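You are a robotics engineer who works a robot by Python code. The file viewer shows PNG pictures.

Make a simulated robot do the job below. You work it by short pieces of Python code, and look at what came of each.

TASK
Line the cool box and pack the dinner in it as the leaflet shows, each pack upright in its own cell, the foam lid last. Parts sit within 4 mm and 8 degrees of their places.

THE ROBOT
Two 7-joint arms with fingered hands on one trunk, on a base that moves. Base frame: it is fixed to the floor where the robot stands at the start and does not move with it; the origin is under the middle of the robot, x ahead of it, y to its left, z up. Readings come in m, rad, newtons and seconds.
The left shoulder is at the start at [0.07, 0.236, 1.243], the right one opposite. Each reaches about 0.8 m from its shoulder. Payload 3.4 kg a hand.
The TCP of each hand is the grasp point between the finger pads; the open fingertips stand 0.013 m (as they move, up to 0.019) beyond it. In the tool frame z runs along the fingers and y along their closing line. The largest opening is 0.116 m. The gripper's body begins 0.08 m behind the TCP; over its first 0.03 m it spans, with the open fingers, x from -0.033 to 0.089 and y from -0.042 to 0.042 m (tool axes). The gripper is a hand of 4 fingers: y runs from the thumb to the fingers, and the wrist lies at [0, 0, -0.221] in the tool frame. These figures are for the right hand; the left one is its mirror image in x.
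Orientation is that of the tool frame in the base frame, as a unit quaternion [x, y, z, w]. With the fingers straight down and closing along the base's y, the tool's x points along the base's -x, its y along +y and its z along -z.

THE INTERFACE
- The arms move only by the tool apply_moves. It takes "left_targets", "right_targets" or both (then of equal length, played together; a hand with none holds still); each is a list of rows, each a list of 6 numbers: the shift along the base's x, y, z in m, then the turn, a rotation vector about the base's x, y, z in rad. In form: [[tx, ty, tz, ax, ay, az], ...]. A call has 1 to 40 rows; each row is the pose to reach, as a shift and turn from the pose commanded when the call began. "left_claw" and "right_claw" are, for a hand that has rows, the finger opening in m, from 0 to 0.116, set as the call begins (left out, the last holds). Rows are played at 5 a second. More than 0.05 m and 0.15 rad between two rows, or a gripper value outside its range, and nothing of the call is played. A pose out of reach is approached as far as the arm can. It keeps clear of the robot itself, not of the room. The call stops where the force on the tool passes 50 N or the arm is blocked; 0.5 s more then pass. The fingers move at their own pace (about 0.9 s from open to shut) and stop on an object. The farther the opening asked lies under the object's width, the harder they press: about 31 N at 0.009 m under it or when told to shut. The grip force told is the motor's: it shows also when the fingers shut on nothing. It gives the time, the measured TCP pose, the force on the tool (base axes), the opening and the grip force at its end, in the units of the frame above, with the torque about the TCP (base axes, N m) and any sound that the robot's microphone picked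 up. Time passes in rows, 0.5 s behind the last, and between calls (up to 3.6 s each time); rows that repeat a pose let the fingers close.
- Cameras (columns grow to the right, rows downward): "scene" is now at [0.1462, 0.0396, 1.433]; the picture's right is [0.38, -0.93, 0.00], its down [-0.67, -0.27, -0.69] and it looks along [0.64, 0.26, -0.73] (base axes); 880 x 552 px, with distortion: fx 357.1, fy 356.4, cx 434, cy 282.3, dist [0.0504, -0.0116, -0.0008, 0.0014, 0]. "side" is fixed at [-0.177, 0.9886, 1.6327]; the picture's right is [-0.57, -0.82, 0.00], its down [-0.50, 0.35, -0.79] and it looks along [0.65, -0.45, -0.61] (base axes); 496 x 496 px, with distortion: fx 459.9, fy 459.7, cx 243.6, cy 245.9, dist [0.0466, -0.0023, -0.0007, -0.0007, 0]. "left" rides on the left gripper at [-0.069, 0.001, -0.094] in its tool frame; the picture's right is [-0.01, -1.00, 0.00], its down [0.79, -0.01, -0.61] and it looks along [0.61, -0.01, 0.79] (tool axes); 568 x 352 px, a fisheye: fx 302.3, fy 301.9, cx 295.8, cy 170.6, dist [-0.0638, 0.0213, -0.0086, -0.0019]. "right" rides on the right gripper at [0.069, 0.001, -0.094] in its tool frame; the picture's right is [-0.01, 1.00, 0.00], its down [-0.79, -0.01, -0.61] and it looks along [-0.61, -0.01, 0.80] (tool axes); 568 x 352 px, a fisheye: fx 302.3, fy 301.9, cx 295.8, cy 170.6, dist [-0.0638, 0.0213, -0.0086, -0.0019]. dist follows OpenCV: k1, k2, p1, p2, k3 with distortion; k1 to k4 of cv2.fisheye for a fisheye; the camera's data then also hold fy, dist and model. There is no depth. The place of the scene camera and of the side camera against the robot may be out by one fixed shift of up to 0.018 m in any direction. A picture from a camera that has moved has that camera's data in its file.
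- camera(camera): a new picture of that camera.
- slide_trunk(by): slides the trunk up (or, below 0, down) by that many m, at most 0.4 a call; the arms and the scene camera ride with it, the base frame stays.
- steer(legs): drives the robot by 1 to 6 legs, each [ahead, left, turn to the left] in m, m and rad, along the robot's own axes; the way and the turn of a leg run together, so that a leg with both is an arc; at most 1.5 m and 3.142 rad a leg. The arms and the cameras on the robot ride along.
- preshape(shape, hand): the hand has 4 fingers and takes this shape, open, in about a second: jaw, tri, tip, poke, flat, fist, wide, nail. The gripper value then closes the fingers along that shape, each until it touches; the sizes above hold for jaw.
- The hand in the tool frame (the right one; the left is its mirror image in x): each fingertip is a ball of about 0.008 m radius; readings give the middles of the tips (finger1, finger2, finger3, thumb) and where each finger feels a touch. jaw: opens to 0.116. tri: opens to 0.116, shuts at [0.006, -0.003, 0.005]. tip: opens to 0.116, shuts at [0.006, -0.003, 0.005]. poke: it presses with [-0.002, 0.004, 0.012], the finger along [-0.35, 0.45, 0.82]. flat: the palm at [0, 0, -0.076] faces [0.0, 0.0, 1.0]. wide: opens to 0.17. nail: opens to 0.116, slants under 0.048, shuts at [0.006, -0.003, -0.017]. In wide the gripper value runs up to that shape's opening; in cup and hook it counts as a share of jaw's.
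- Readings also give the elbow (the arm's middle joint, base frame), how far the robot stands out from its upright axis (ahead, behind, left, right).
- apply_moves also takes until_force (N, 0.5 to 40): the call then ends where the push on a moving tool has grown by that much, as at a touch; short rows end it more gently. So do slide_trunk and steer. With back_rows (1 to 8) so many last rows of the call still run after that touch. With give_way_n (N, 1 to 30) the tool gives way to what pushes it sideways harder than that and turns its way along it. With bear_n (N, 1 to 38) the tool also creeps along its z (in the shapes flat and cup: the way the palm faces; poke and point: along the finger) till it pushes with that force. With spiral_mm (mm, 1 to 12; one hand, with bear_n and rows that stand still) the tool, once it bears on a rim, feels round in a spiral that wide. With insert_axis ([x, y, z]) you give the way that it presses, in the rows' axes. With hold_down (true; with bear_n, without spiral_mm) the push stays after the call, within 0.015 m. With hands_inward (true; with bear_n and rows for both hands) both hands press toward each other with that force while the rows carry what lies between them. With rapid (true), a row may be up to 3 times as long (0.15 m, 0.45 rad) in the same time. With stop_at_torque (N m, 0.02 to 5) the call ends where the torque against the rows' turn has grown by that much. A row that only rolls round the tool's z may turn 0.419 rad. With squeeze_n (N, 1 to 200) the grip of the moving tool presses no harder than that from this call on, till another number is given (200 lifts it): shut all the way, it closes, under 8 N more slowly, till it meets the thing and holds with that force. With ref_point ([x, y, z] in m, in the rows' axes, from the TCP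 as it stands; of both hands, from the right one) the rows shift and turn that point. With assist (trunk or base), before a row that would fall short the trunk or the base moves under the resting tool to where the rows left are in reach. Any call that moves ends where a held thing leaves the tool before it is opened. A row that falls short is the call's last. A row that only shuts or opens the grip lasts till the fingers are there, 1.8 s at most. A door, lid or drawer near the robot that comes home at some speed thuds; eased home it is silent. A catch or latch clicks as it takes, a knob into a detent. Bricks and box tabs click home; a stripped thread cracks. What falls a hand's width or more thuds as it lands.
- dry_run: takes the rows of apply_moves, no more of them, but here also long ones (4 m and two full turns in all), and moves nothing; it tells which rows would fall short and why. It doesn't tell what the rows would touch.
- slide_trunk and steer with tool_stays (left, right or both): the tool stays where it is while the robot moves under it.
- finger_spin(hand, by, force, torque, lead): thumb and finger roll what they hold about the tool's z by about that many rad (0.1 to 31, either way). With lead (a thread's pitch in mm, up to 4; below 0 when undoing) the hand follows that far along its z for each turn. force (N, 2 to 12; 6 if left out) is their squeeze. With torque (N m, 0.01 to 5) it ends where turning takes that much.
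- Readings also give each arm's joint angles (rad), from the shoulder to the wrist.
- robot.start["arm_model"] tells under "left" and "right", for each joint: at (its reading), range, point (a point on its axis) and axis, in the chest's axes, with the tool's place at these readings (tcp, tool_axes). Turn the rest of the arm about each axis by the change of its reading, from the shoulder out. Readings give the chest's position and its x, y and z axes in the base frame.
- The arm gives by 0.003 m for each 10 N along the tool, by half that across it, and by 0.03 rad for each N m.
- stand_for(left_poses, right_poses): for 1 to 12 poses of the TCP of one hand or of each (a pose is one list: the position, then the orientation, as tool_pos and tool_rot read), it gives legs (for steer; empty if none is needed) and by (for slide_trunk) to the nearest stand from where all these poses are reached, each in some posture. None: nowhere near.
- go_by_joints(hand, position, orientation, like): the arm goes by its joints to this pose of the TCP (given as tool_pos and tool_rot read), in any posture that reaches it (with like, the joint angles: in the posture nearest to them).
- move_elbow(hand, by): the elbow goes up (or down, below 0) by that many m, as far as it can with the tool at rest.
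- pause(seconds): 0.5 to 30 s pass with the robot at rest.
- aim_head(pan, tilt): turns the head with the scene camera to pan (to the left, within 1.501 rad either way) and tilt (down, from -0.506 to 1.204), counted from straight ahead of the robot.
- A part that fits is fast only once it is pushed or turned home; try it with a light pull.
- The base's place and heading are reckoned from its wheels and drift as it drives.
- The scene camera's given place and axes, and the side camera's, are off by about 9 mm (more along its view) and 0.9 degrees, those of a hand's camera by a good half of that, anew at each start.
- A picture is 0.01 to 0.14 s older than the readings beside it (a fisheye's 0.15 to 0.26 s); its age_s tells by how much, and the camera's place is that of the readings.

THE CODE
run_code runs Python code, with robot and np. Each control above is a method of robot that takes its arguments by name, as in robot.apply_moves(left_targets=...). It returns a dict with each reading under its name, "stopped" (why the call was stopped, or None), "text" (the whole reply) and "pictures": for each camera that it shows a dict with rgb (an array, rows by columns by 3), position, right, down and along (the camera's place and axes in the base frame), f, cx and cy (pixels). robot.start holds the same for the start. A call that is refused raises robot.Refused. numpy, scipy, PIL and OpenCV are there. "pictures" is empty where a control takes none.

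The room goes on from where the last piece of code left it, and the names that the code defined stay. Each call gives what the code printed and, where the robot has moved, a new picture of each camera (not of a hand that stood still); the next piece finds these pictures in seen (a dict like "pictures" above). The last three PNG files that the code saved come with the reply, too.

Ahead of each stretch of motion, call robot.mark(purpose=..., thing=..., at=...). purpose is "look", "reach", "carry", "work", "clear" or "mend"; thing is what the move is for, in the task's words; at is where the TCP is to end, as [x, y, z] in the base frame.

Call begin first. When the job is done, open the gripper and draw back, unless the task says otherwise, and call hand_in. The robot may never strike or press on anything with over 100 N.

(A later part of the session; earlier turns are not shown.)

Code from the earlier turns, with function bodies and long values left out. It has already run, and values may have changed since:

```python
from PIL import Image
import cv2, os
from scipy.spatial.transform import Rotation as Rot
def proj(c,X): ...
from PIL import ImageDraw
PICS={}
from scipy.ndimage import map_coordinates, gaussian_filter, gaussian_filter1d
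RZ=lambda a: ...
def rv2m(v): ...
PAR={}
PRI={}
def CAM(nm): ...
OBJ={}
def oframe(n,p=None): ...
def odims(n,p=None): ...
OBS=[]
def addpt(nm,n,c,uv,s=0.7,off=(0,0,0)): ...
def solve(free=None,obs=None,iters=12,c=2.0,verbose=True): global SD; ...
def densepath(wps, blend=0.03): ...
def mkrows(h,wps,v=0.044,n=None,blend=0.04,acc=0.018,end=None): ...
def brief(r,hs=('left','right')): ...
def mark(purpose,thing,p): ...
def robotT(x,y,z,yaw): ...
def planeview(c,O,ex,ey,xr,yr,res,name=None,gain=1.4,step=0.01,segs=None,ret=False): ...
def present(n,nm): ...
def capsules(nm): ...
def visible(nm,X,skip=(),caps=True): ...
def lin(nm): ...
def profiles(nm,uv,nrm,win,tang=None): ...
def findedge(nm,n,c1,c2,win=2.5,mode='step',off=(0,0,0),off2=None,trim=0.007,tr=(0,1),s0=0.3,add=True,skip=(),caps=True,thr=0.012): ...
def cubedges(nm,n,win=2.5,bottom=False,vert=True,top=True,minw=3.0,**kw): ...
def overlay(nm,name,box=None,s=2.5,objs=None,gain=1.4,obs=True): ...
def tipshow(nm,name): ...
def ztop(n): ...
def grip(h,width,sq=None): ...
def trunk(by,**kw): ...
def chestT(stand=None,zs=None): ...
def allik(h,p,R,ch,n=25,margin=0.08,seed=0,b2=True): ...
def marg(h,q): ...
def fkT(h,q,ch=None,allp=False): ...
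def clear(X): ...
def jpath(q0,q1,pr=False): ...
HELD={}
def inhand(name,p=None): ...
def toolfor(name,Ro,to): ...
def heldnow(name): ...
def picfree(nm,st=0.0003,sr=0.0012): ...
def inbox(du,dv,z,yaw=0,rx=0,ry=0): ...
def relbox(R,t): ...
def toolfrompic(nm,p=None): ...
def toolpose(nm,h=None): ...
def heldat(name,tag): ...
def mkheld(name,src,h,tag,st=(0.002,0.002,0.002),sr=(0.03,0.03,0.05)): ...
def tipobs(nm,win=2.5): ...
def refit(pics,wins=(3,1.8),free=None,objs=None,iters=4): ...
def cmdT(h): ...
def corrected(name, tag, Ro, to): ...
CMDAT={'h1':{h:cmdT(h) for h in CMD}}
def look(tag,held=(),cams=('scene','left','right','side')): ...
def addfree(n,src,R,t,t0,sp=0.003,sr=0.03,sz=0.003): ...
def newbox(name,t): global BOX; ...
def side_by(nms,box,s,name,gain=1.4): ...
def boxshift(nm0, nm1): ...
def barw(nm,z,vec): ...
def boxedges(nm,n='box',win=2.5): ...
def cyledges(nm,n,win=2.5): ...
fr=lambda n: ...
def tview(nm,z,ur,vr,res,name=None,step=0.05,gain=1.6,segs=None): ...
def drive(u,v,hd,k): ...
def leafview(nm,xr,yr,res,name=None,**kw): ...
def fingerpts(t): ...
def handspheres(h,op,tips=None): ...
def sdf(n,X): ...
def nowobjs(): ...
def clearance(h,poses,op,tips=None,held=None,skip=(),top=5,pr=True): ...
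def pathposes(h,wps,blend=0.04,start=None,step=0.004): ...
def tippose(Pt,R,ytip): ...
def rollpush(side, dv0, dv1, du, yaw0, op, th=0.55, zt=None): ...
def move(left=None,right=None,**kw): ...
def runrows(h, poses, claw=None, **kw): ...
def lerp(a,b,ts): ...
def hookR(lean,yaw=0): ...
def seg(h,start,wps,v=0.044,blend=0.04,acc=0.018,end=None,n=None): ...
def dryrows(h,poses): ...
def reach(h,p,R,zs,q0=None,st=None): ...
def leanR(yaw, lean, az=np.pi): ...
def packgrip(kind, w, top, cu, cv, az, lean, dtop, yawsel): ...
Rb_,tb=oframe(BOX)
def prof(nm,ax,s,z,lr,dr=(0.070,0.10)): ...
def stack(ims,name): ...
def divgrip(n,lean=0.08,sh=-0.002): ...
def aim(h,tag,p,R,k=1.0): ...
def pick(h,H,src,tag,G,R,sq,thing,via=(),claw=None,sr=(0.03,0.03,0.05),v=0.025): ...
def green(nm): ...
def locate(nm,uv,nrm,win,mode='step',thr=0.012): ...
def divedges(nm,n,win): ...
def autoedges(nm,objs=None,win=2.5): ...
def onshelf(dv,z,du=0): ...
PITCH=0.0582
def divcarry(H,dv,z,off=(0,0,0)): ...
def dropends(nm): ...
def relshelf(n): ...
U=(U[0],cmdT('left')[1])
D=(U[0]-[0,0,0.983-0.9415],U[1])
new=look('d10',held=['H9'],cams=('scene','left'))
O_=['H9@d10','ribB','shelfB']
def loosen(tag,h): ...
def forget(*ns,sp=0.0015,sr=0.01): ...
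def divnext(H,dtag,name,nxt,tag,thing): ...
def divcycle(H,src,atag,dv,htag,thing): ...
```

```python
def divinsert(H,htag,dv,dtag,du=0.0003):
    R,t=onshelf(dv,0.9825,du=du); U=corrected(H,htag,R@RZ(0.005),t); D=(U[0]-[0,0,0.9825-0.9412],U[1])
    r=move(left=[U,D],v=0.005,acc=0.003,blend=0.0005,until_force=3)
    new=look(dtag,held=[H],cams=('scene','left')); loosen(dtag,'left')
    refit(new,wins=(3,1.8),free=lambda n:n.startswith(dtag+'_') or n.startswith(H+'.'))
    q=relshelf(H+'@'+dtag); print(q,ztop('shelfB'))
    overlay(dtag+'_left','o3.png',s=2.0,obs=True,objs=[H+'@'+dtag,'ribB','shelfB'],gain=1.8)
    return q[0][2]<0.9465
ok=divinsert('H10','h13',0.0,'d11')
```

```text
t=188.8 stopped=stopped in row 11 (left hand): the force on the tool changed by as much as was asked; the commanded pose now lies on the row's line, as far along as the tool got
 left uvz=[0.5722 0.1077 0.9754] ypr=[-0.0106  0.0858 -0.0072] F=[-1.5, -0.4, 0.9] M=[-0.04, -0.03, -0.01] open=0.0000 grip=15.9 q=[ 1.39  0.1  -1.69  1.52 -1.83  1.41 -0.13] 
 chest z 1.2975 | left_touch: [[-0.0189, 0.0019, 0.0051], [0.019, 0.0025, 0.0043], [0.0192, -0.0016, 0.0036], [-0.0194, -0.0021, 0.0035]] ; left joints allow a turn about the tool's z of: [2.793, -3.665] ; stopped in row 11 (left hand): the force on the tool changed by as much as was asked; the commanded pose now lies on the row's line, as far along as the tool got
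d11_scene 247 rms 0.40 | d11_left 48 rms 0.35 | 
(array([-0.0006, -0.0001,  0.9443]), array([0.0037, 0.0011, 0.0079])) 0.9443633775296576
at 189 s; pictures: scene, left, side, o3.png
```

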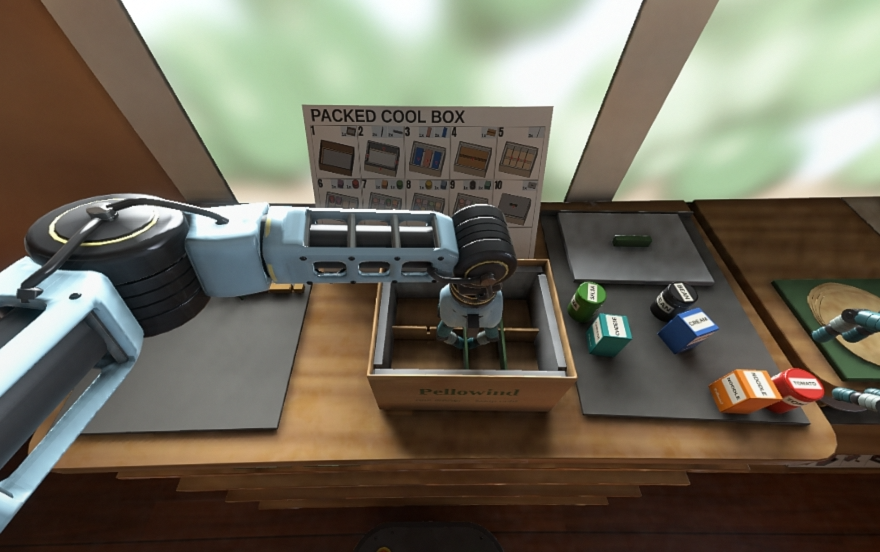

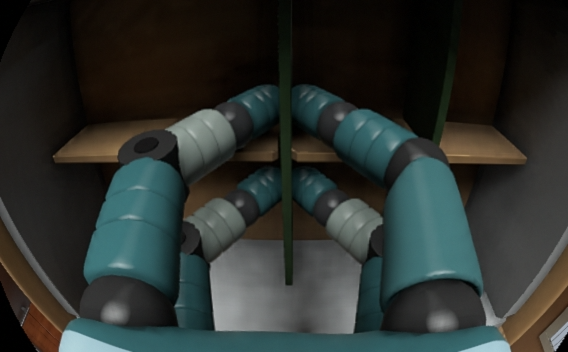

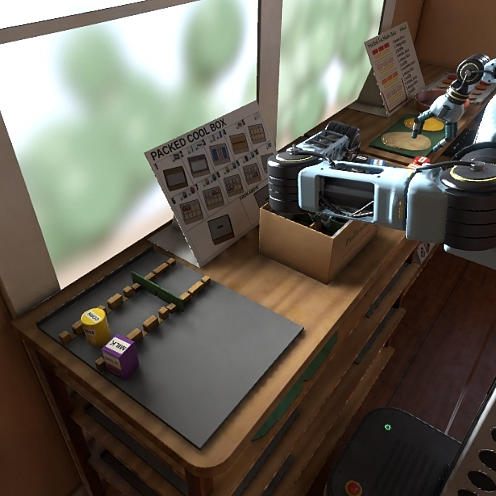

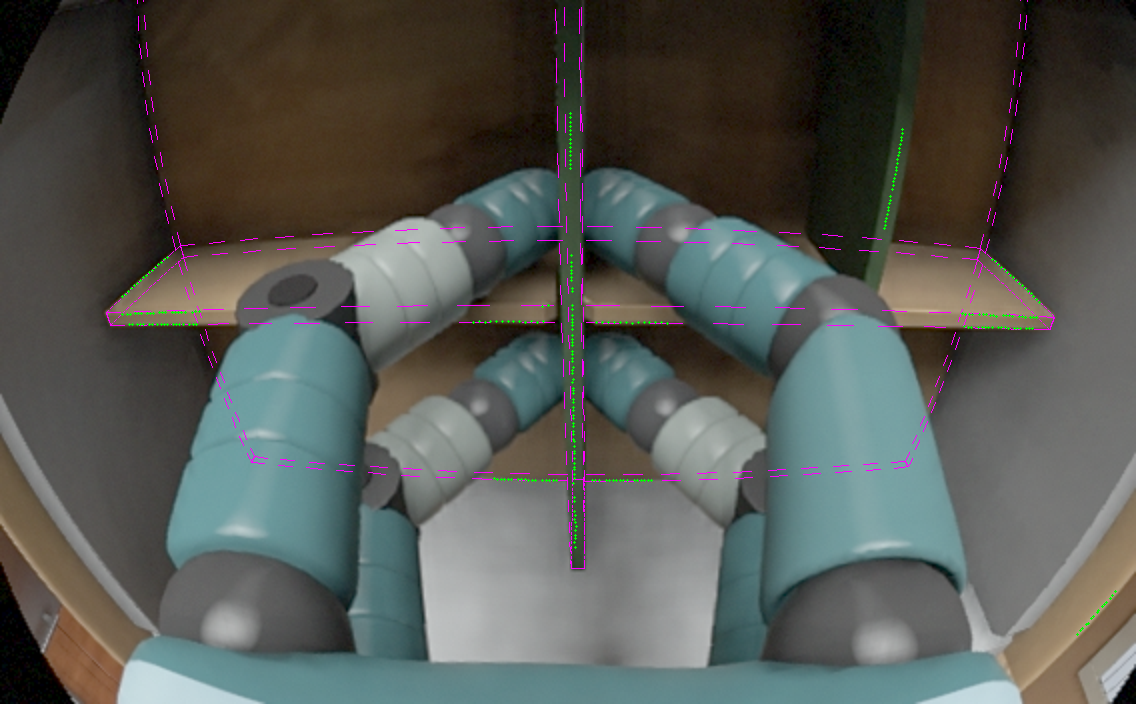

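```python
divnext('H10','d11','divM','div1','a11','second divider')
```

```text
clear mm: ribB 5.0 shelfB 16.2 divR 17.8 div1 18.9 chickB 21.7
t=192.7 stopped=None
 left uvz=[0.7497 0.5201 0.9743] ypr=[0.0038 0.0769 0.0007] F=[-0.3, 0.3, 0.3] M=[0.05, -0.01, 0.01] open=0.0167 grip=0.1 q=[ 1.35  0.71 -1.52  0.96 -1.67  1.32 -1.32] 
 chest z 1.2969 | left joints allow a turn about the tool's z of: [1.571, -4.363]
a11_scene 314 rms 0.39 | a11_left 51 rms 0.66 | a11_side 111 rms 0.45 | 
shelf (array([0.0019, 0.0004, 0.9415]), array([ 0.0026, -0.003 , -0.0153])) divM (array([-0.0009,  0.    ,  0.9444]), array([ 0.0043,  0.    , -0.0009]))
div1 [0.7512 0.5198 0.9107] 0.0232 [0.7487 0.5198 0.9745] [0.7488 0.5197 0.9753]
at 193 s; pictures: scene, left, side, o.png, o2.png
```

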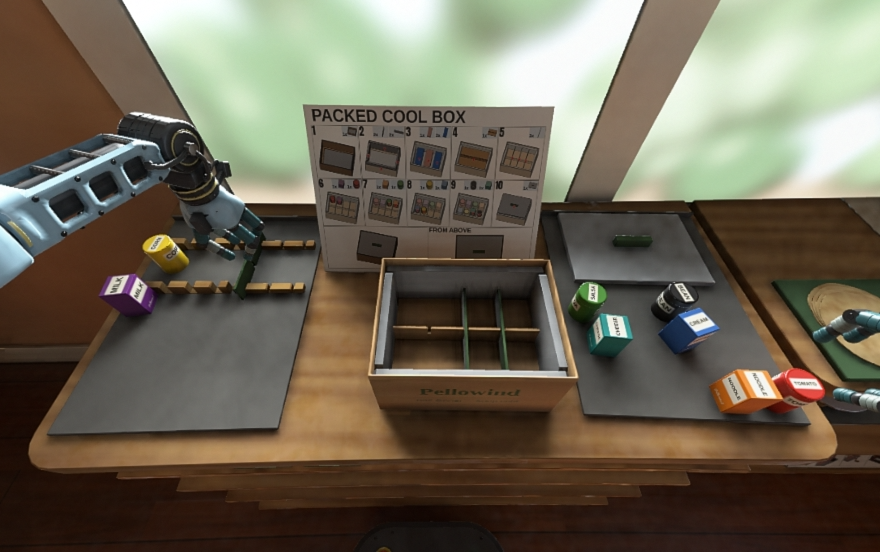

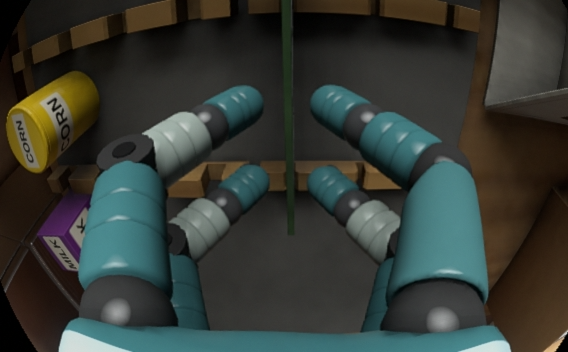

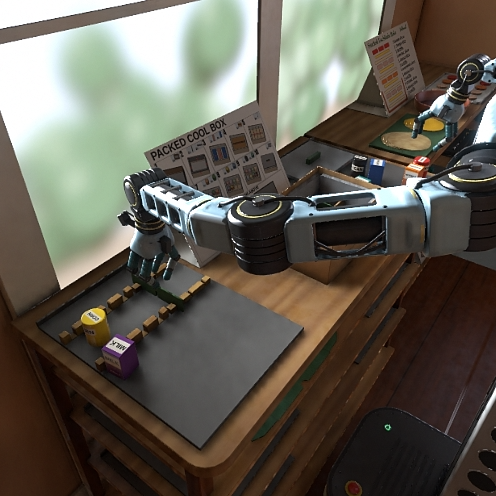

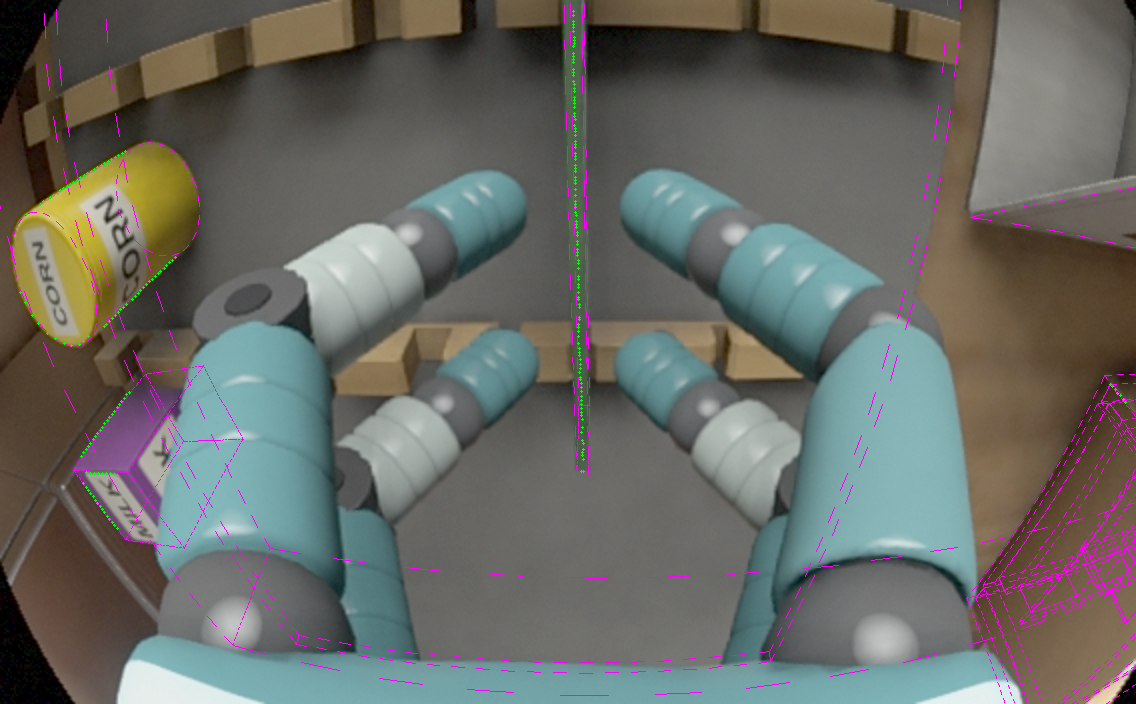

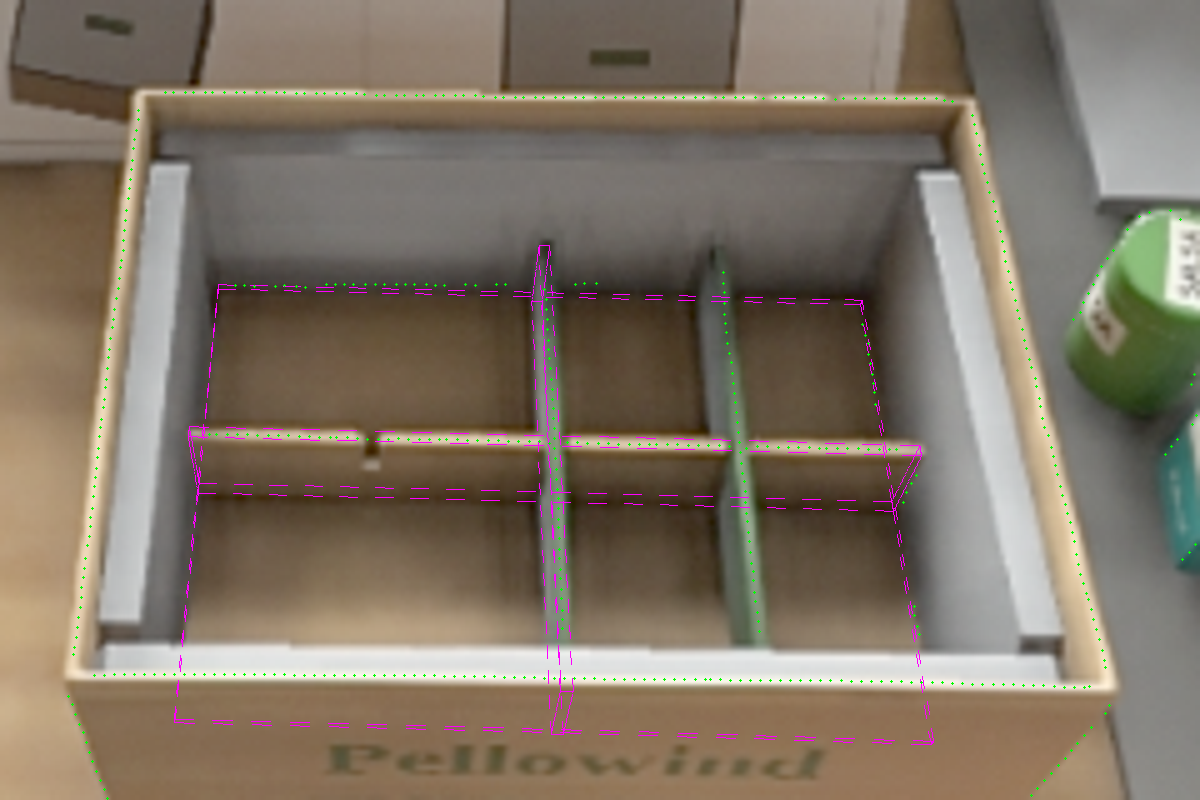

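```python
def ribpos(nm,z=0.9797,lrs=((-0.11,-0.07),(-0.048,-0.012),(0.012,0.048),(0.07,0.11))):
    c=CAM(nm); out=[]
    for lr in lrs:
        ds=np.arange(-0.012,0.012,0.0001); ls=np.linspace(lr[0],lr[1],40); O=np.array([tb[0],tb[1],z]); X=O+ds[None,:,None]*Rb_[:,0]+ls[:,None,None]*Rb_[:,1]
        p=proj(c,X.reshape(-1,3)).reshape(len(ls),len(ds),2); g=map_coordinates((c['rgb'][...,0]/255.)**2.2,[p[...,1],p[...,0]],order=3).mean(0)
        w=np.maximum(g-(g.max()*.5+np.median(g)*.5),0); out.append((ds*w).sum()/w.sum())
    return np.round(np.array(out)*1000,1)
for nm in('d9_scene','a9_scene','q9_scene','h11_scene','a10_scene','qH10_scene','h13_scene','d11_scene','a11_scene'): print(nm,ribpos(nm))
```

```text
d9_scene [-0.9  6.6 -0.2  0.5]
a9_scene [-1.5 -1.  -0.4  0.5]
q9_scene [-1.5 -1.  -0.4  0.6]
h11_scene [-1.1 -0.5  0.1  0.7]
a10_scene [-0.6 -0.1  0.4  1.1]
qH10_scene [-0.6 -0.   0.4  1.1]
h13_scene [-0.8 -1.5  0.2  1.2]
d11_scene [ 0.2 -6.8  9.5  2.5]
a11_scene [0.2 0.8 1.6 2.5]
at 193 s; pictures: none, as the robot has not moved
```

```python
OBJ['shelfB']['noedge']=True; forget('shelfB','ribB')
p_=inbox(0.0013,0.0004,0.9415)[1]; PAR['shelfB.u'],PAR['shelfB.v']=p_[:2]; PAR['shelfB.yaw']=Rot.from_matrix(Rb_).as_euler('xyz')[2]-0.0125; PAR['shelfB.rx']=PAR['shelfB.ry']=0
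for k in('u','v','yaw'): PRI['shelfB.'+k]=(PAR['shelfB.'+k],PRI['shelfB.'+k][1])
PRI['shelfB.rx']=(0,0.001); PRI['shelfB.ry']=(0,0.001)
def divcarry(H,dv,z,off=(0,0,0)):
    Hp=toolfor(H,*onshelf(dv,z,du=-0.002)); Hp=(Hp[0]+np.array(off)*[1,0.3,1],Hp[1]); p0,R0=cmdT('left')
    zt=1.052+Hp[0][2]-z
    return [(p0+[0,0,0.045],R0),(np.array([0.65,p0[1]-0.06,zt+0.005]),Hp[1]),(np.array([Hp[0][0],Hp[0][1]+0.08,zt+0.005]),Hp[1]),(np.array([Hp[0][0],Hp[0][1],zt-0.003]),Hp[1]),Hp],[0.025,0.08,0.05,0.015]
divcycle('H11','div1','a11',PITCH,'h14','third divider')
```

```text
t=193.9 stopped=None
 left uvz=[0.7484 0.5175 0.9389] ypr=[0.0059 0.0752 0.0031] F=[-0.1, -0.9, -1.0] M=[0.01, 0.0, -0.03] open=0.0167 grip=0.0 q=[ 1.29  0.67 -1.53  0.88 -1.68  1.25 -1.35] 
 chest z 1.2969 | left joints allow a turn about the tool's z of: [1.571, -4.363]
gH11_left 47 rms 0.74 | 
t=195.9 stopped=None
 left uvz=[0.7493 0.5194 0.9386] ypr=[0.004  0.0794 0.0044] F=[-1.3, 1.8, -0.4] M=[0.06, 0.02, -0.13] open=0.0000 grip=16.3 q=[ 1.29  0.67 -1.53  0.89 -1.68  1.25 -1.35] 
 chest z 1.2968 | left_mean force: [-0.5, 0.72, 0.03] ; left_touch: [[-0.0191, 0.0019, 0.0034], [0.018, 0.0013, 0.0054], [0.0197, -0.0027, 0.0035], [-0.0192, -0.002, 0.004]] ; right_mean force: [0.13, -0.03, -0.02] ; left joints allow a turn about the tool's z of: [1.571, -4.363]
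 tips [[-0.0197, 0.0074, 0.0028], [0.0189, 0.0062, 0.005], [0.0193, -0.0077, 0.0041], [-0.0192, -0.0074, 0.0042]]
[-0.0011 -0.0008  0.0284]
qH11_left 44 rms 0.76 | qH11_scene 291 rms 0.37 | 
[('H11.dx', np.float64(0.0)), ('H11.ax', np.float64(0.0062)), ('H11.dy', np.float64(-0.0016)), ('H11.ay', np.float64(-0.0001)), ('H11.dz', np.float64(-0.0002)), ('H11.az', np.float64(0.005))]
  clear mm: *tray 2.1 *trL 2.1 *linB 4.0 *ribB 4.0 *linF 4.5 *box 16.5 tray 16.7 trL 16.7
t=200.8 stopped=None
 left uvz=[0.5751 0.1671 1.0104] ypr=[-0.0305  0.0673  0.003 ] F=[-0.2, -0.2, -0.5] M=[0.0, -0.04, 0.02] open=0.0000 grip=16.0 q=[ 1.43  0.3  -1.63  1.71 -1.79  1.48 -0.19] 
 chest z 1.3008 | left_touch: [[-0.0189, 0.0012, 0.0046], [0.0182, 0.0014, 0.0047], [0.019, -0.0022, 0.0033], [-0.0192, -0.0014, 0.0039]] ; left joints allow a turn about the tool's z of: [2.793, -3.491]
h14_scene 242 rms 0.36 | h14_left 58 rms 0.43 | 
[('H11.dx', np.float64(-0.0008)), ('H11.ax', np.float64(0.004)), ('H11.dy', np.float64(-0.0014)), ('H11.ay', np.float64(0.0118)), ('H11.dz', np.float64(0.0007)), ('H11.az', np.float64(0.0096))]
(array([-0.0027,  0.0567,  0.9823]), array([0.0016, 0.021 , 0.0055])) [-0.001   0.0025  0.0023]
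at 201 s; pictures: scene, left, side, o.png, o2.png
```

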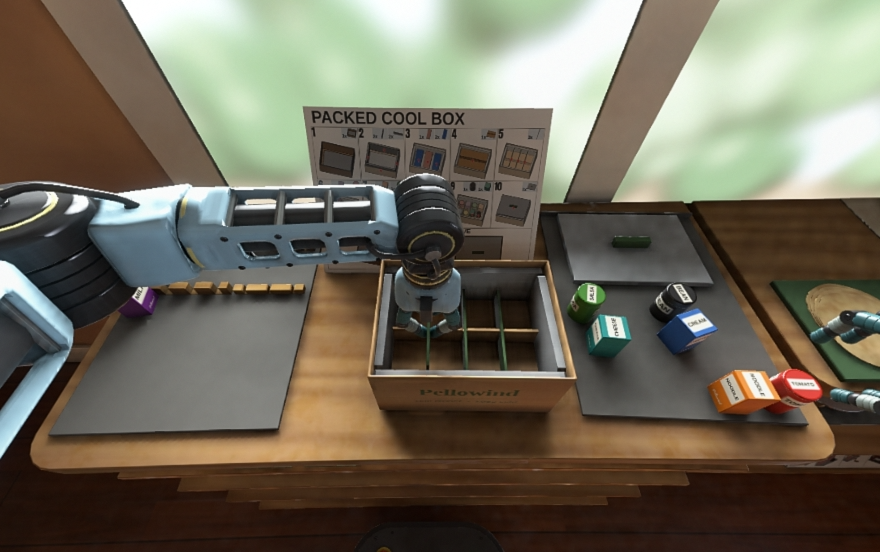

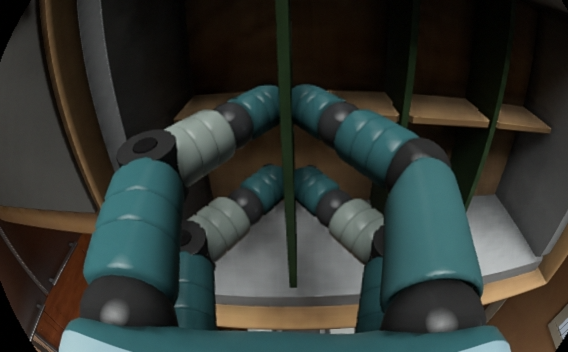

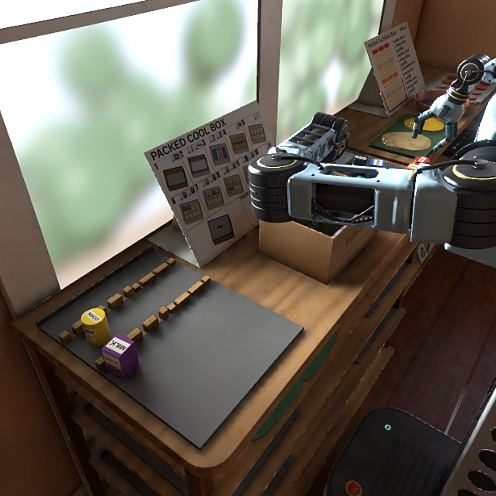

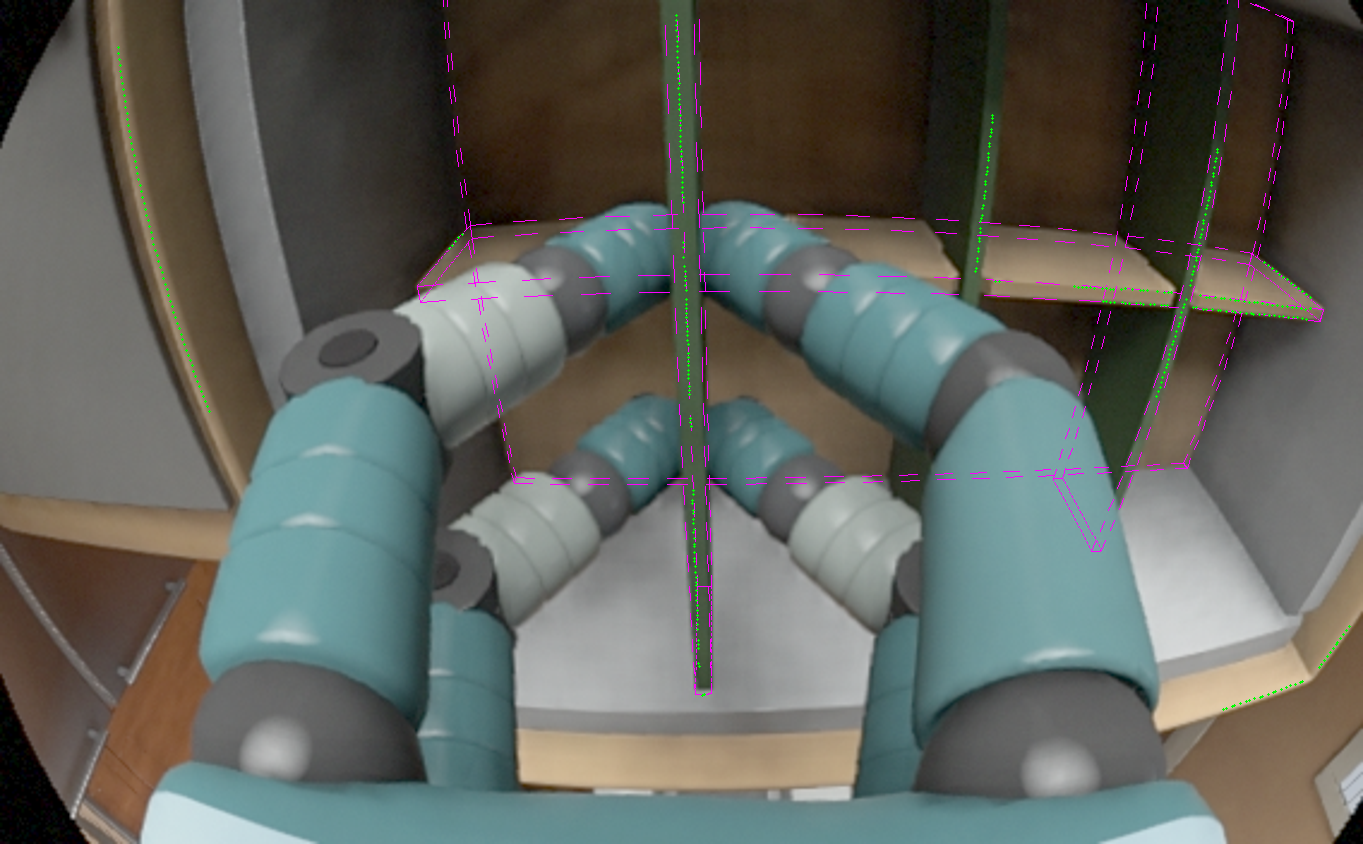

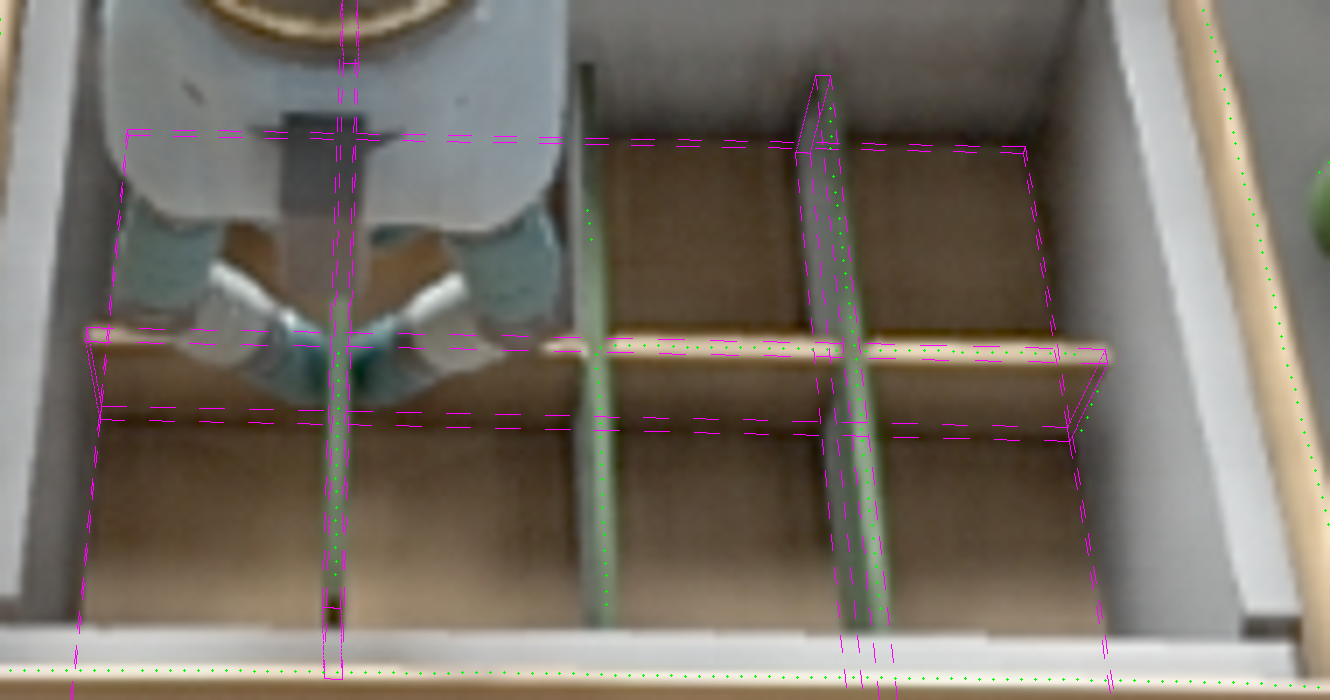

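```python
OBS[:]=[o for o in OBS if not(o['pic']=='h14_left' and o['t']=='edge' and len(o['d'])==2 and o['obj'].startswith('H11'))]
PAR['div.L']=0.160; PRI['div.L']=(0.160,0.0003); PRI['H11.dx']=(0.0005,0.0015)
OBS[:]=[o for o in OBS if not(o['pic'].startswith('qH11') and o['t']=='edge' and len(o['d'])==2)]
addpt('h14_left','H11@h14',(-1,0,1),np.array([703/2.4-.5,689.5/2.4-.5]),s=0.4)
addpt('h14_scene','H11@h14',(-1,0,1),np.array([380+333/7-.5,280+596/7-.5]),s=0.6)
solve(free=lambda n:n.startswith('h14_') or n.startswith('H11.'),obs=[o for o in OBS if o['pic'].startswith('h14') or o['pic'].startswith('qH11')],iters=4)
print([ (k,round(PAR[k],4)) for k in PAR if k.startswith('H11.')]); print(relshelf('H11@h14'),ribpos('h14_scene'))
```

```text
h14_left 59 rms 0.37 med 0.19 | h14_scene 245 rms 0.36 med 0.17 | qH11_left 44 rms 0.85 med 0.42 | qH11_scene 289 rms 0.36 med 0.19 | 
[('H11.dx', np.float64(0.0012)), ('H11.ax', np.float64(0.004)), ('H11.dy', np.float64(-0.0014)), ('H11.ay', np.float64(0.008)), ('H11.dz', np.float64(0.0002)), ('H11.az', np.float64(0.0093))]
(array([-0.0005,  0.0568,  0.9819]), array([0.0019, 0.0175, 0.0051])) [ 0.5  1.  11.2  2.4]
at 201 s; pictures: none, as the robot has not moved
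```

```python
R,t=onshelf(PITCH,0.9815,du=-0.0003); U=corrected('H11','h14',R@rv2m([0,0.005,0])@RZ(0.01),t)
wps=[U,(U[0]+[0,0,-0.008],U[1]),(U[0]+[-0.002,0,-0.024],U[1]),(U[0]+[-0.002,0,-0.0403],U[1])]
r=move(left=wps,v=0.005,acc=0.003,blend=0.0005,until_force=3.5)
H,dtag='H11','d12'
new=look(dtag,held=[H],cams=('scene','left')); loosen(dtag,'left'); forget('shelfB','ribB',sp=0.001)
refit(new,wins=(3,1.8),free=lambda n:n.startswith(dtag+'_') or n.startswith(H+'.') or n in('shelfB.u','shelfB.yaw'))
print(relshelf(H+'@'+dtag),ztop('shelfB'),relbox(*oframe('shelfB')),ribpos('d12_scene'))
overlay(dtag+'_left','o3.png',s=2.0,obs=True,objs=[H+'@'+dtag,'ribB','shelfB'],gain=1.8)
```

```text
t=203.9 stopped=stopped in row 11 (left hand): the force on the tool changed by as much as was asked; the commanded pose now lies on the row's line, as far along as the tool got
 left uvz=[0.5716 0.1687 0.972 ] ypr=[-0.0286  0.0802 -0.0051] F=[-0.1, 0.0, 2.4] M=[-0.03, 0.05, 0.04] open=0.0000 grip=16.2 q=[ 1.37  0.31 -1.68  1.7  -1.87  1.41 -0.18] 
 chest z 1.3008 | left_touch: [[-0.0192, 0.0018, 0.0037], [0.0174, 0.0013, 0.005], [0.019, -0.0028, 0.0038], [-0.0193, -0.001, 0.0041]] ; left joints allow a turn about the tool's z of: [2.793, -3.665] ; stopped in row 11 (left hand): the force on the tool changed by as much as was asked; the commanded pose now lies on the row's line, as far along as the tool got
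d12_scene 241 rms 0.37 | d12_left 36 rms 0.26 | 
(array([-0.0004,  0.0588,  0.9433]), array([ 0.001 ,  0.0013, -0.0035])) 0.9444149216758275 (array([0.0006, 0.0004, 0.9415]), array([ 0.    ,  0.    , -0.0017])) [0.5 0.4 0.7 8.5]
at 204 s; pictures: scene, left, side, o3.png
```

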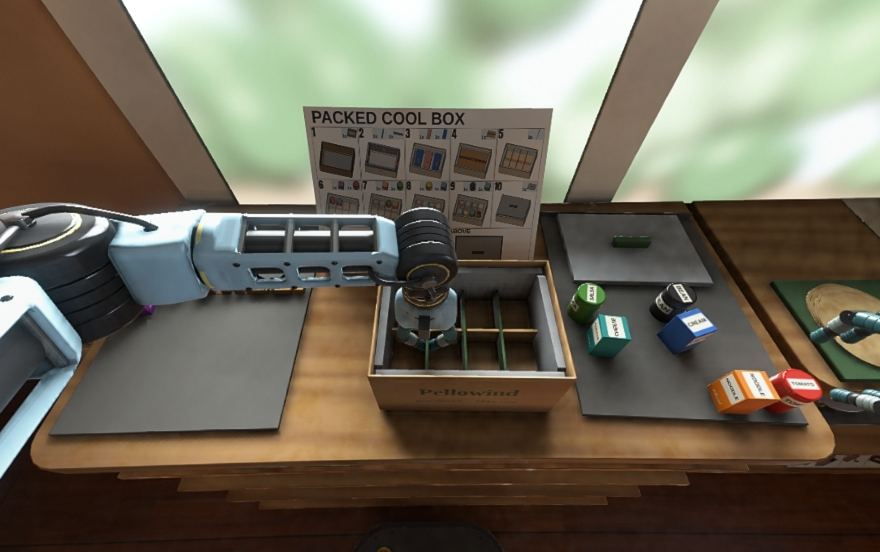

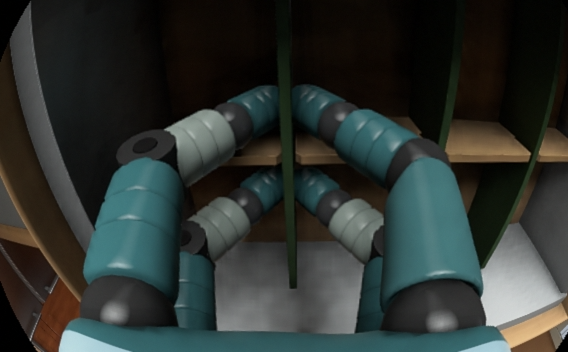

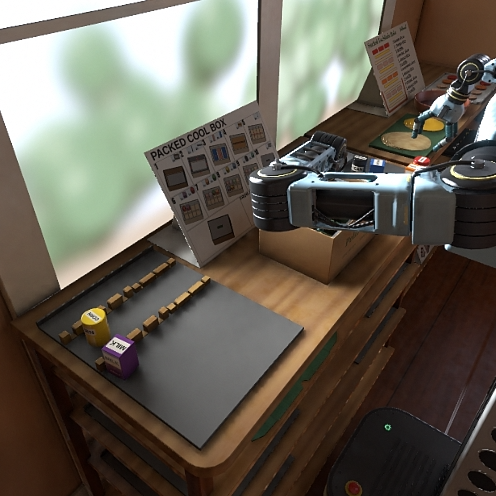

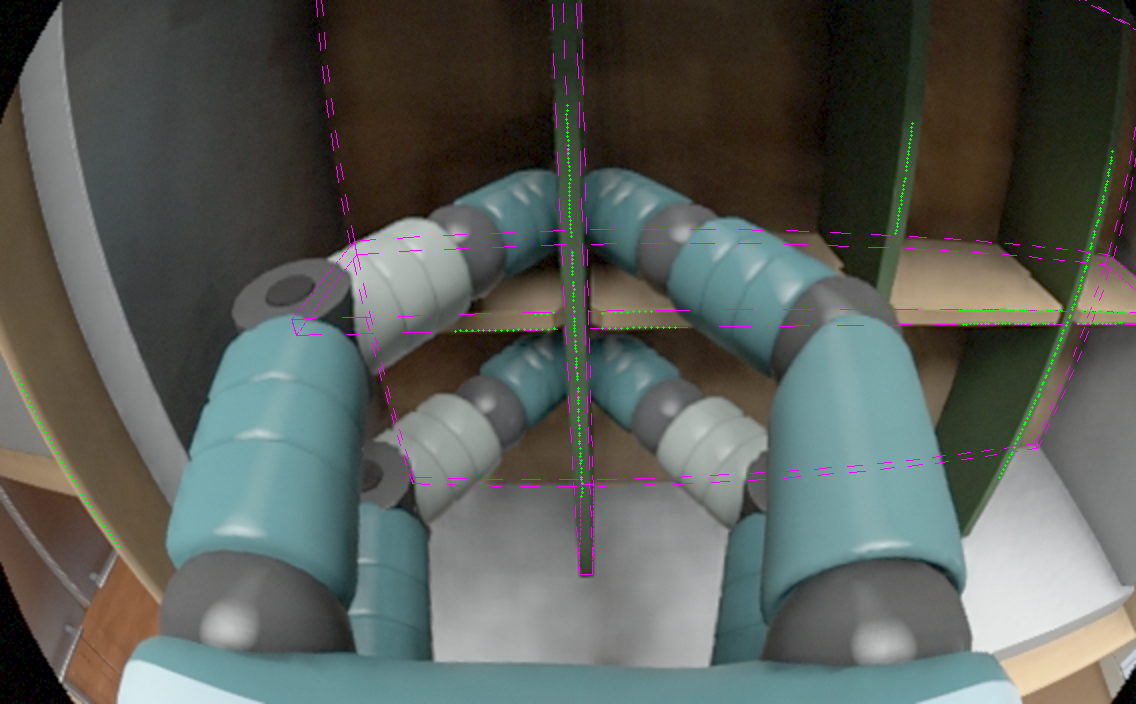

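```python
R,t=oframe('leaf'); d=odims('leaf')
acc=[]
names=['a8_scene','a9_scene','a10_scene','a11_scene','g10_scene','q9_scene','qH10_scene','qH11_scene']
for nm in names: acc.append(planeview(CAM(nm),t,-R[:,1],-R[:,2],(-0.21,0.21),(-0.175,-0.075),0.0003,ret=True).astype(float))
a=np.median(acc,0); a=np.clip((a/255)**(1/1.3)*330-30,0,255).astype(np.uint8)
from PIL import ImageFilter
im=Image.fromarray(a).filter(ImageFilter.UnsharpMask(4,120,0))
w=im.width; o=Image.new('RGB',(1400,1340)); o.paste(im.crop((0,0,700,333)).resize((1400,666),Image.BICUBIC),(0,0)); o.paste(im.crop((560,0,1260,333)).resize((1400,666),Image.BICUBIC),(0,670)); o.save('o.png')
```

```text
at 204 s; pictures: o.png
```

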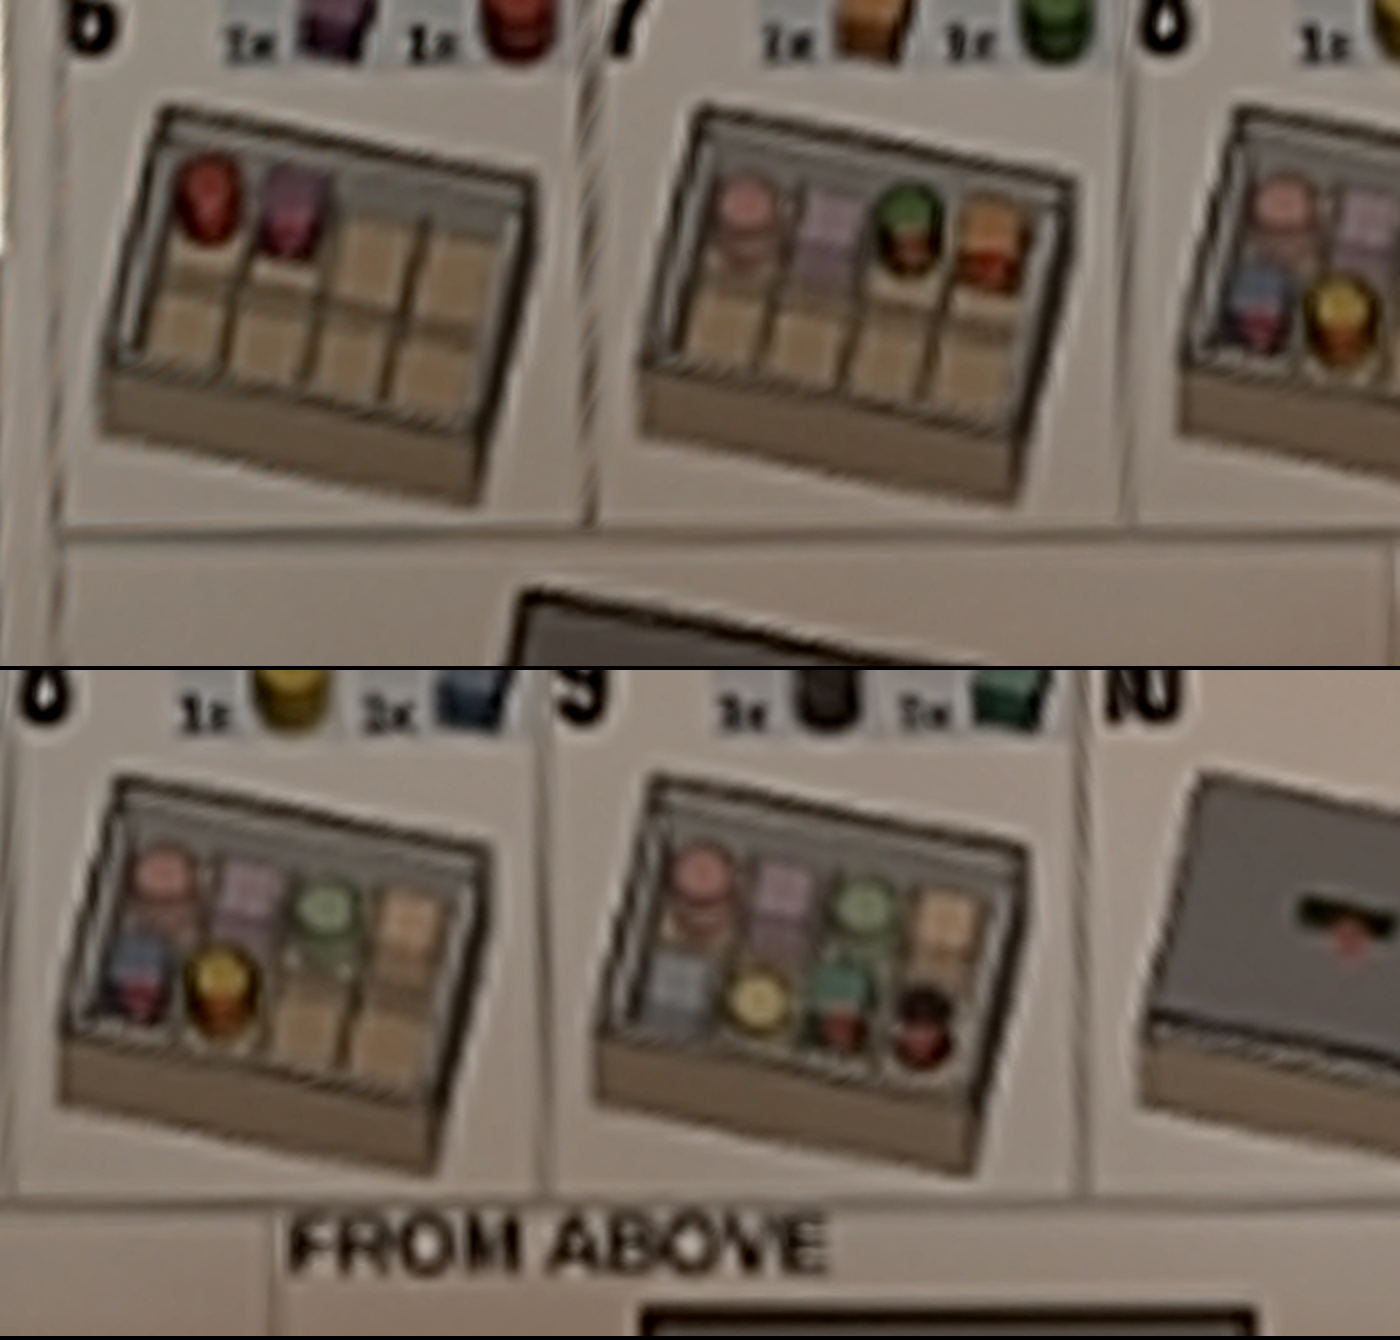

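```python
Rl,tl=oframe('leaf')
def panel(nm,cx,cy,res=0.0001,w=0.042,h=0.038):
    return planeview(CAM(nm),tl,-Rl[:,1],-Rl[:,2],(cx-w,cx+w),(cy-h,cy+h),res,ret=True)
P9=(-0.21+(560+810/2)*0.0003,-0.175+(975-670)/2*0.0003)
print(P9)
cand=[]
for nm in PICS:
    if PICS[nm]['cam']=='side': continue
    X=np.array([tl-Rl[:,1]*(P9[0]+a)-Rl[:,2]*(P9[1]+b) for a in(-.028,0,.028) for b in(-.022,0,.022)])
    try: ok,uv=visible(nm,X,skip=('leaf',))
    except Exception as e: continue
    if ok.sum()>=6:
        sx=np.linalg.norm(uv[7]-uv[1])/56; sy=np.linalg.norm(uv[5]-uv[3])/44; cand.append((nm,int(ok.sum()),round(sx,2),round(sy,2)))
print(cand)
hs=[c for c in cand if 'scene' not in c[0]]
o=Image.new('RGB',(1400,1140))
for i,c in enumerate(hs[:9]):
    a=panel(c[0],*P9,res=0.0002); a=np.clip(a/np.percentile(a,99.5)*255,0,255).astype(np.uint8); im=Image.fromarray(a); ImageDraw.Draw(im).text((3,3),c[0],fill=(255,255,0)); o.paste(im,((i%3)*425,(i//3)*380))
o.save('o.png')
```

```text
(0.07949999999999999, -0.12924999999999998)
[('s0_scene', 9, np.float64(0.47), np.float64(0.49)), ('s1_scene', 9, np.float64(0.49), np.float64(0.51)), ('a1_scene', 9, np.float64(0.49), np.float64(0.51)), ('g1_scene', 9, np.float64(0.49), np.float64(0.51)), ('l1_left', 7, np.float64(0.2), np.float64(0.45)), ('l1_scene', 9, np.float64(0.43), np.float64(0.42)), ('m1_left', 6, np.float64(0.34), np.float64(0.52)), ('m1_scene', 9, np.float64(0.43), np.float64(0.42)), ('h1_left', 8, np.float64(0.99), np.float64(0.92)), ('d1_left', 8, np.float64(1.36), np.float64(1.37)), ('r1_left', 6, np.float64(1.35), np.float64(1.36)), ('a2_scene', 9, np.float64(0.43), np.float64(0.42)), ('h2_scene', 8, np.float64(0.43), np.float64(0.43)), ('a3_scene', 9, np.float64(0.43), np.float64(0.43)), ('h3_scene', 6, np.float64(0.43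), np.float64(0.42)), ('d3_scene', 6, np.float64(0.43), np.float64(0.42)), ('r3_scene', 6, np.float64(0.43), np.float64(0.42)), ('s2_scene', 9, np.float64(0.48), np.float64(0.46)), ('s2_left', 6, np.float64(0.4), np.float64(0.53)), ('a4_scene', 9, np.float64(0.48), np.float64(0.46)), ('a5_scene', 9, np.float64(0.48), np.float64(0.46)), ('a6_scene', 9, np.float64(0.48), np.float64(0.46)), ('d6_scene', 9, np.float64(0.48), np.float64(0.46)), ('p6_scene', 9, np.float64(0.48), np.float64(0.46)), ('t0_scene', 9, np.float64(0.48), np.float64(0.46)), ('r5_scene', 9, np.float64(0.48), np.float64(0.46)), ('h7_scene', 6, np.float64(0.48), np.float64(0.46)), ('d7_scene', 9, np.float64(0.48), np.float64(0.46)), ('p7_scene', 9, np.float64(0.48), np.float64(0.46)), ('p8_scene', 9, np.float64(0.48), np.float64(0.46)), ('r6_scene', 9, np.float64(0.48), np.float64(0.46)), ('r7_scene', 9, np.float64(0.48), np.float64(0.46)), ('d8_scene', 9, np.float64(0.48), np.float64(0.46)), ('c8_scene', 9, np.float64(0.49), np.float64(0.47)), ('a8_scene', 9, np.float64(0.53), np.float64(0.53)), ('g10_scene', 9, np.float64(0.53), np.float64(0.53)), ('a9_scene', 9, np.float64(0.53), np.float64(0.53)), ('q9_scene', 9, np.float64(0.53), np.float64(0.53)), ('a10_scene', 9, np.float64(0.53), np.float64(0.53)), ('qH10_scene', 9, np.float64(0.53), np.float64(0.53)), ('a11_scene', 9, np.float64(0.53), np.float64(0.53)), ('qH11_scene', 9, np.float64(0.53), np.float64(0.53)), ('d12_scene', 6, np.float64(0.53), np.float64(0.53))]
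at 204 s; pictures: o.png
```

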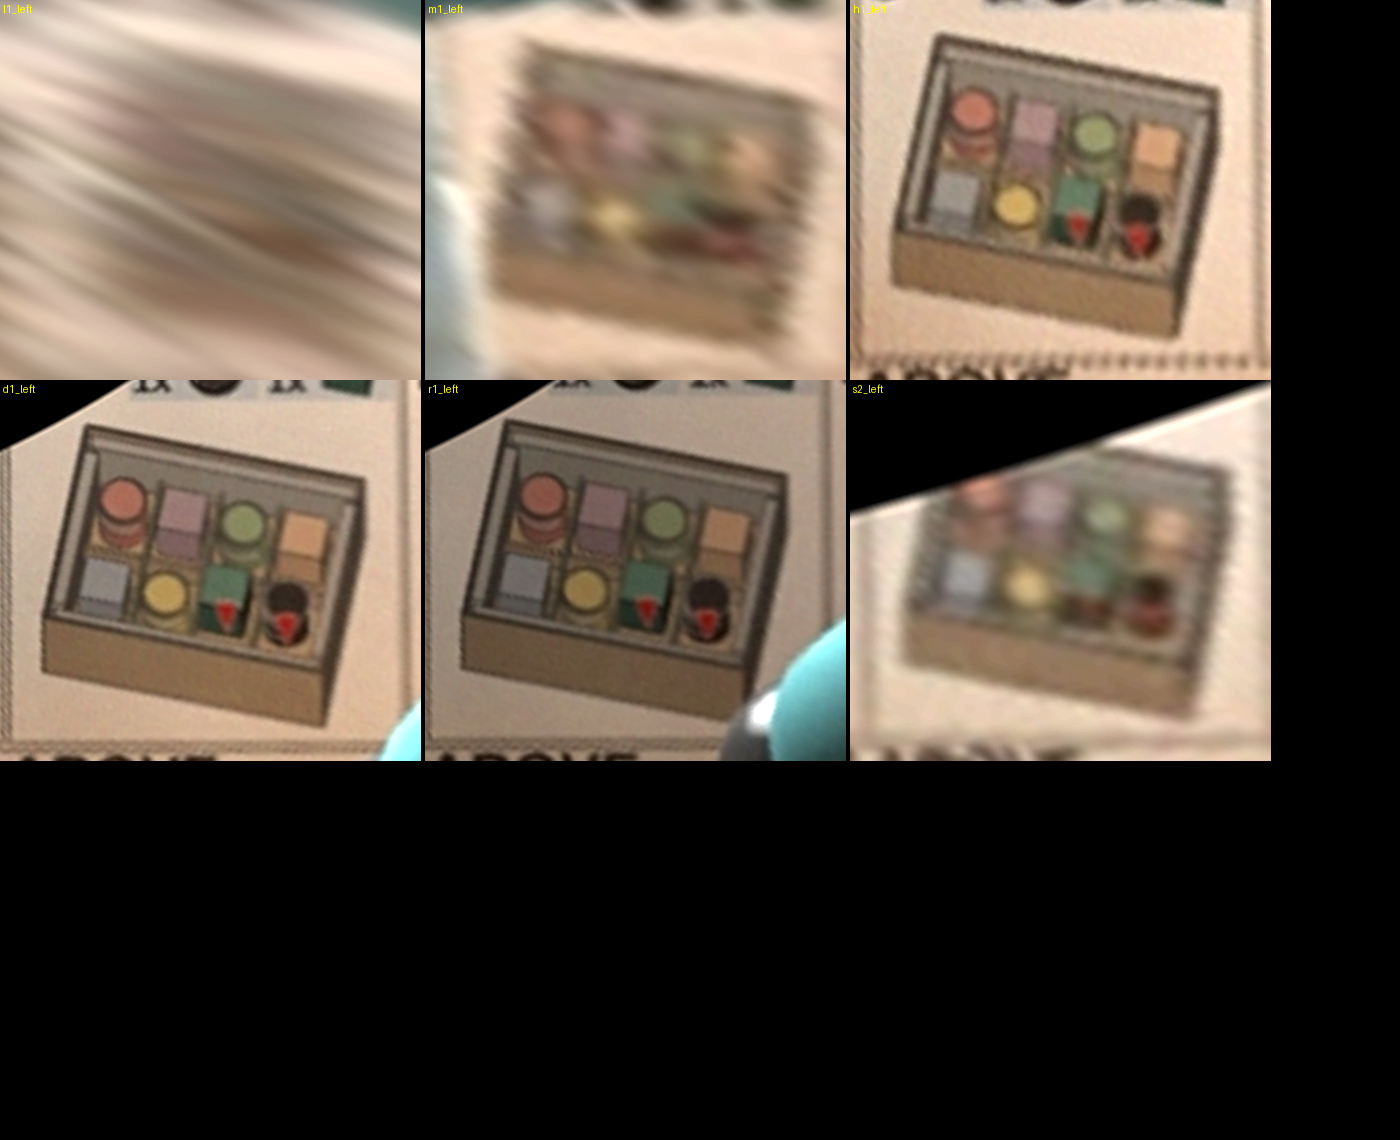

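```python
A=[panel(nm,*P9,res=0.00006,w=0.036,h=0.033).astype(np.float32) for nm in('d1_left','r1_left')]
g=[cv2.GaussianBlur(a.mean(2)/a.mean(),(0,0),3) for a in A]; mk=np.zeros(g[0].shape,np.uint8); mk[150:950,100:900]=1
_,Wm=cv2.findTransformECC(g[0],g[1],np.eye(2,3,dtype=np.float32),cv2.MOTION_AFFINE,(3,100,1e-6),mk,5)
B=cv2.warpAffine(A[1],Wm,g[0].shape[::-1],flags=cv2.INTER_CUBIC+cv2.WARP_INVERSE_MAP,borderMode=cv2.BORDER_REPLICATE)
B*=A[0][200:800,200:900].mean((0,1))/B[200:800,200:900].mean((0,1)); wgt=np.ones(g[0].shape+(1,))*.5; wgt[800:,850:]=0
PAN=A[0]*(1-wgt)+B*wgt; PAN=np.clip((PAN/np.percentile(PAN,99))**0.8*255,0,255).astype(np.uint8)
im=Image.fromarray(PAN); d=ImageDraw.Draw(im)
for x in range(0,1200,100):
    for y in range(0,1100,100): d.line([(x-3,y),(x+3,y)],fill=(0,255,255)); d.line([(x,y-3),(x,y+3)],fill=(0,255,255))
im.save('o.png')
```

```text
at 204 s; pictures: o.png
```

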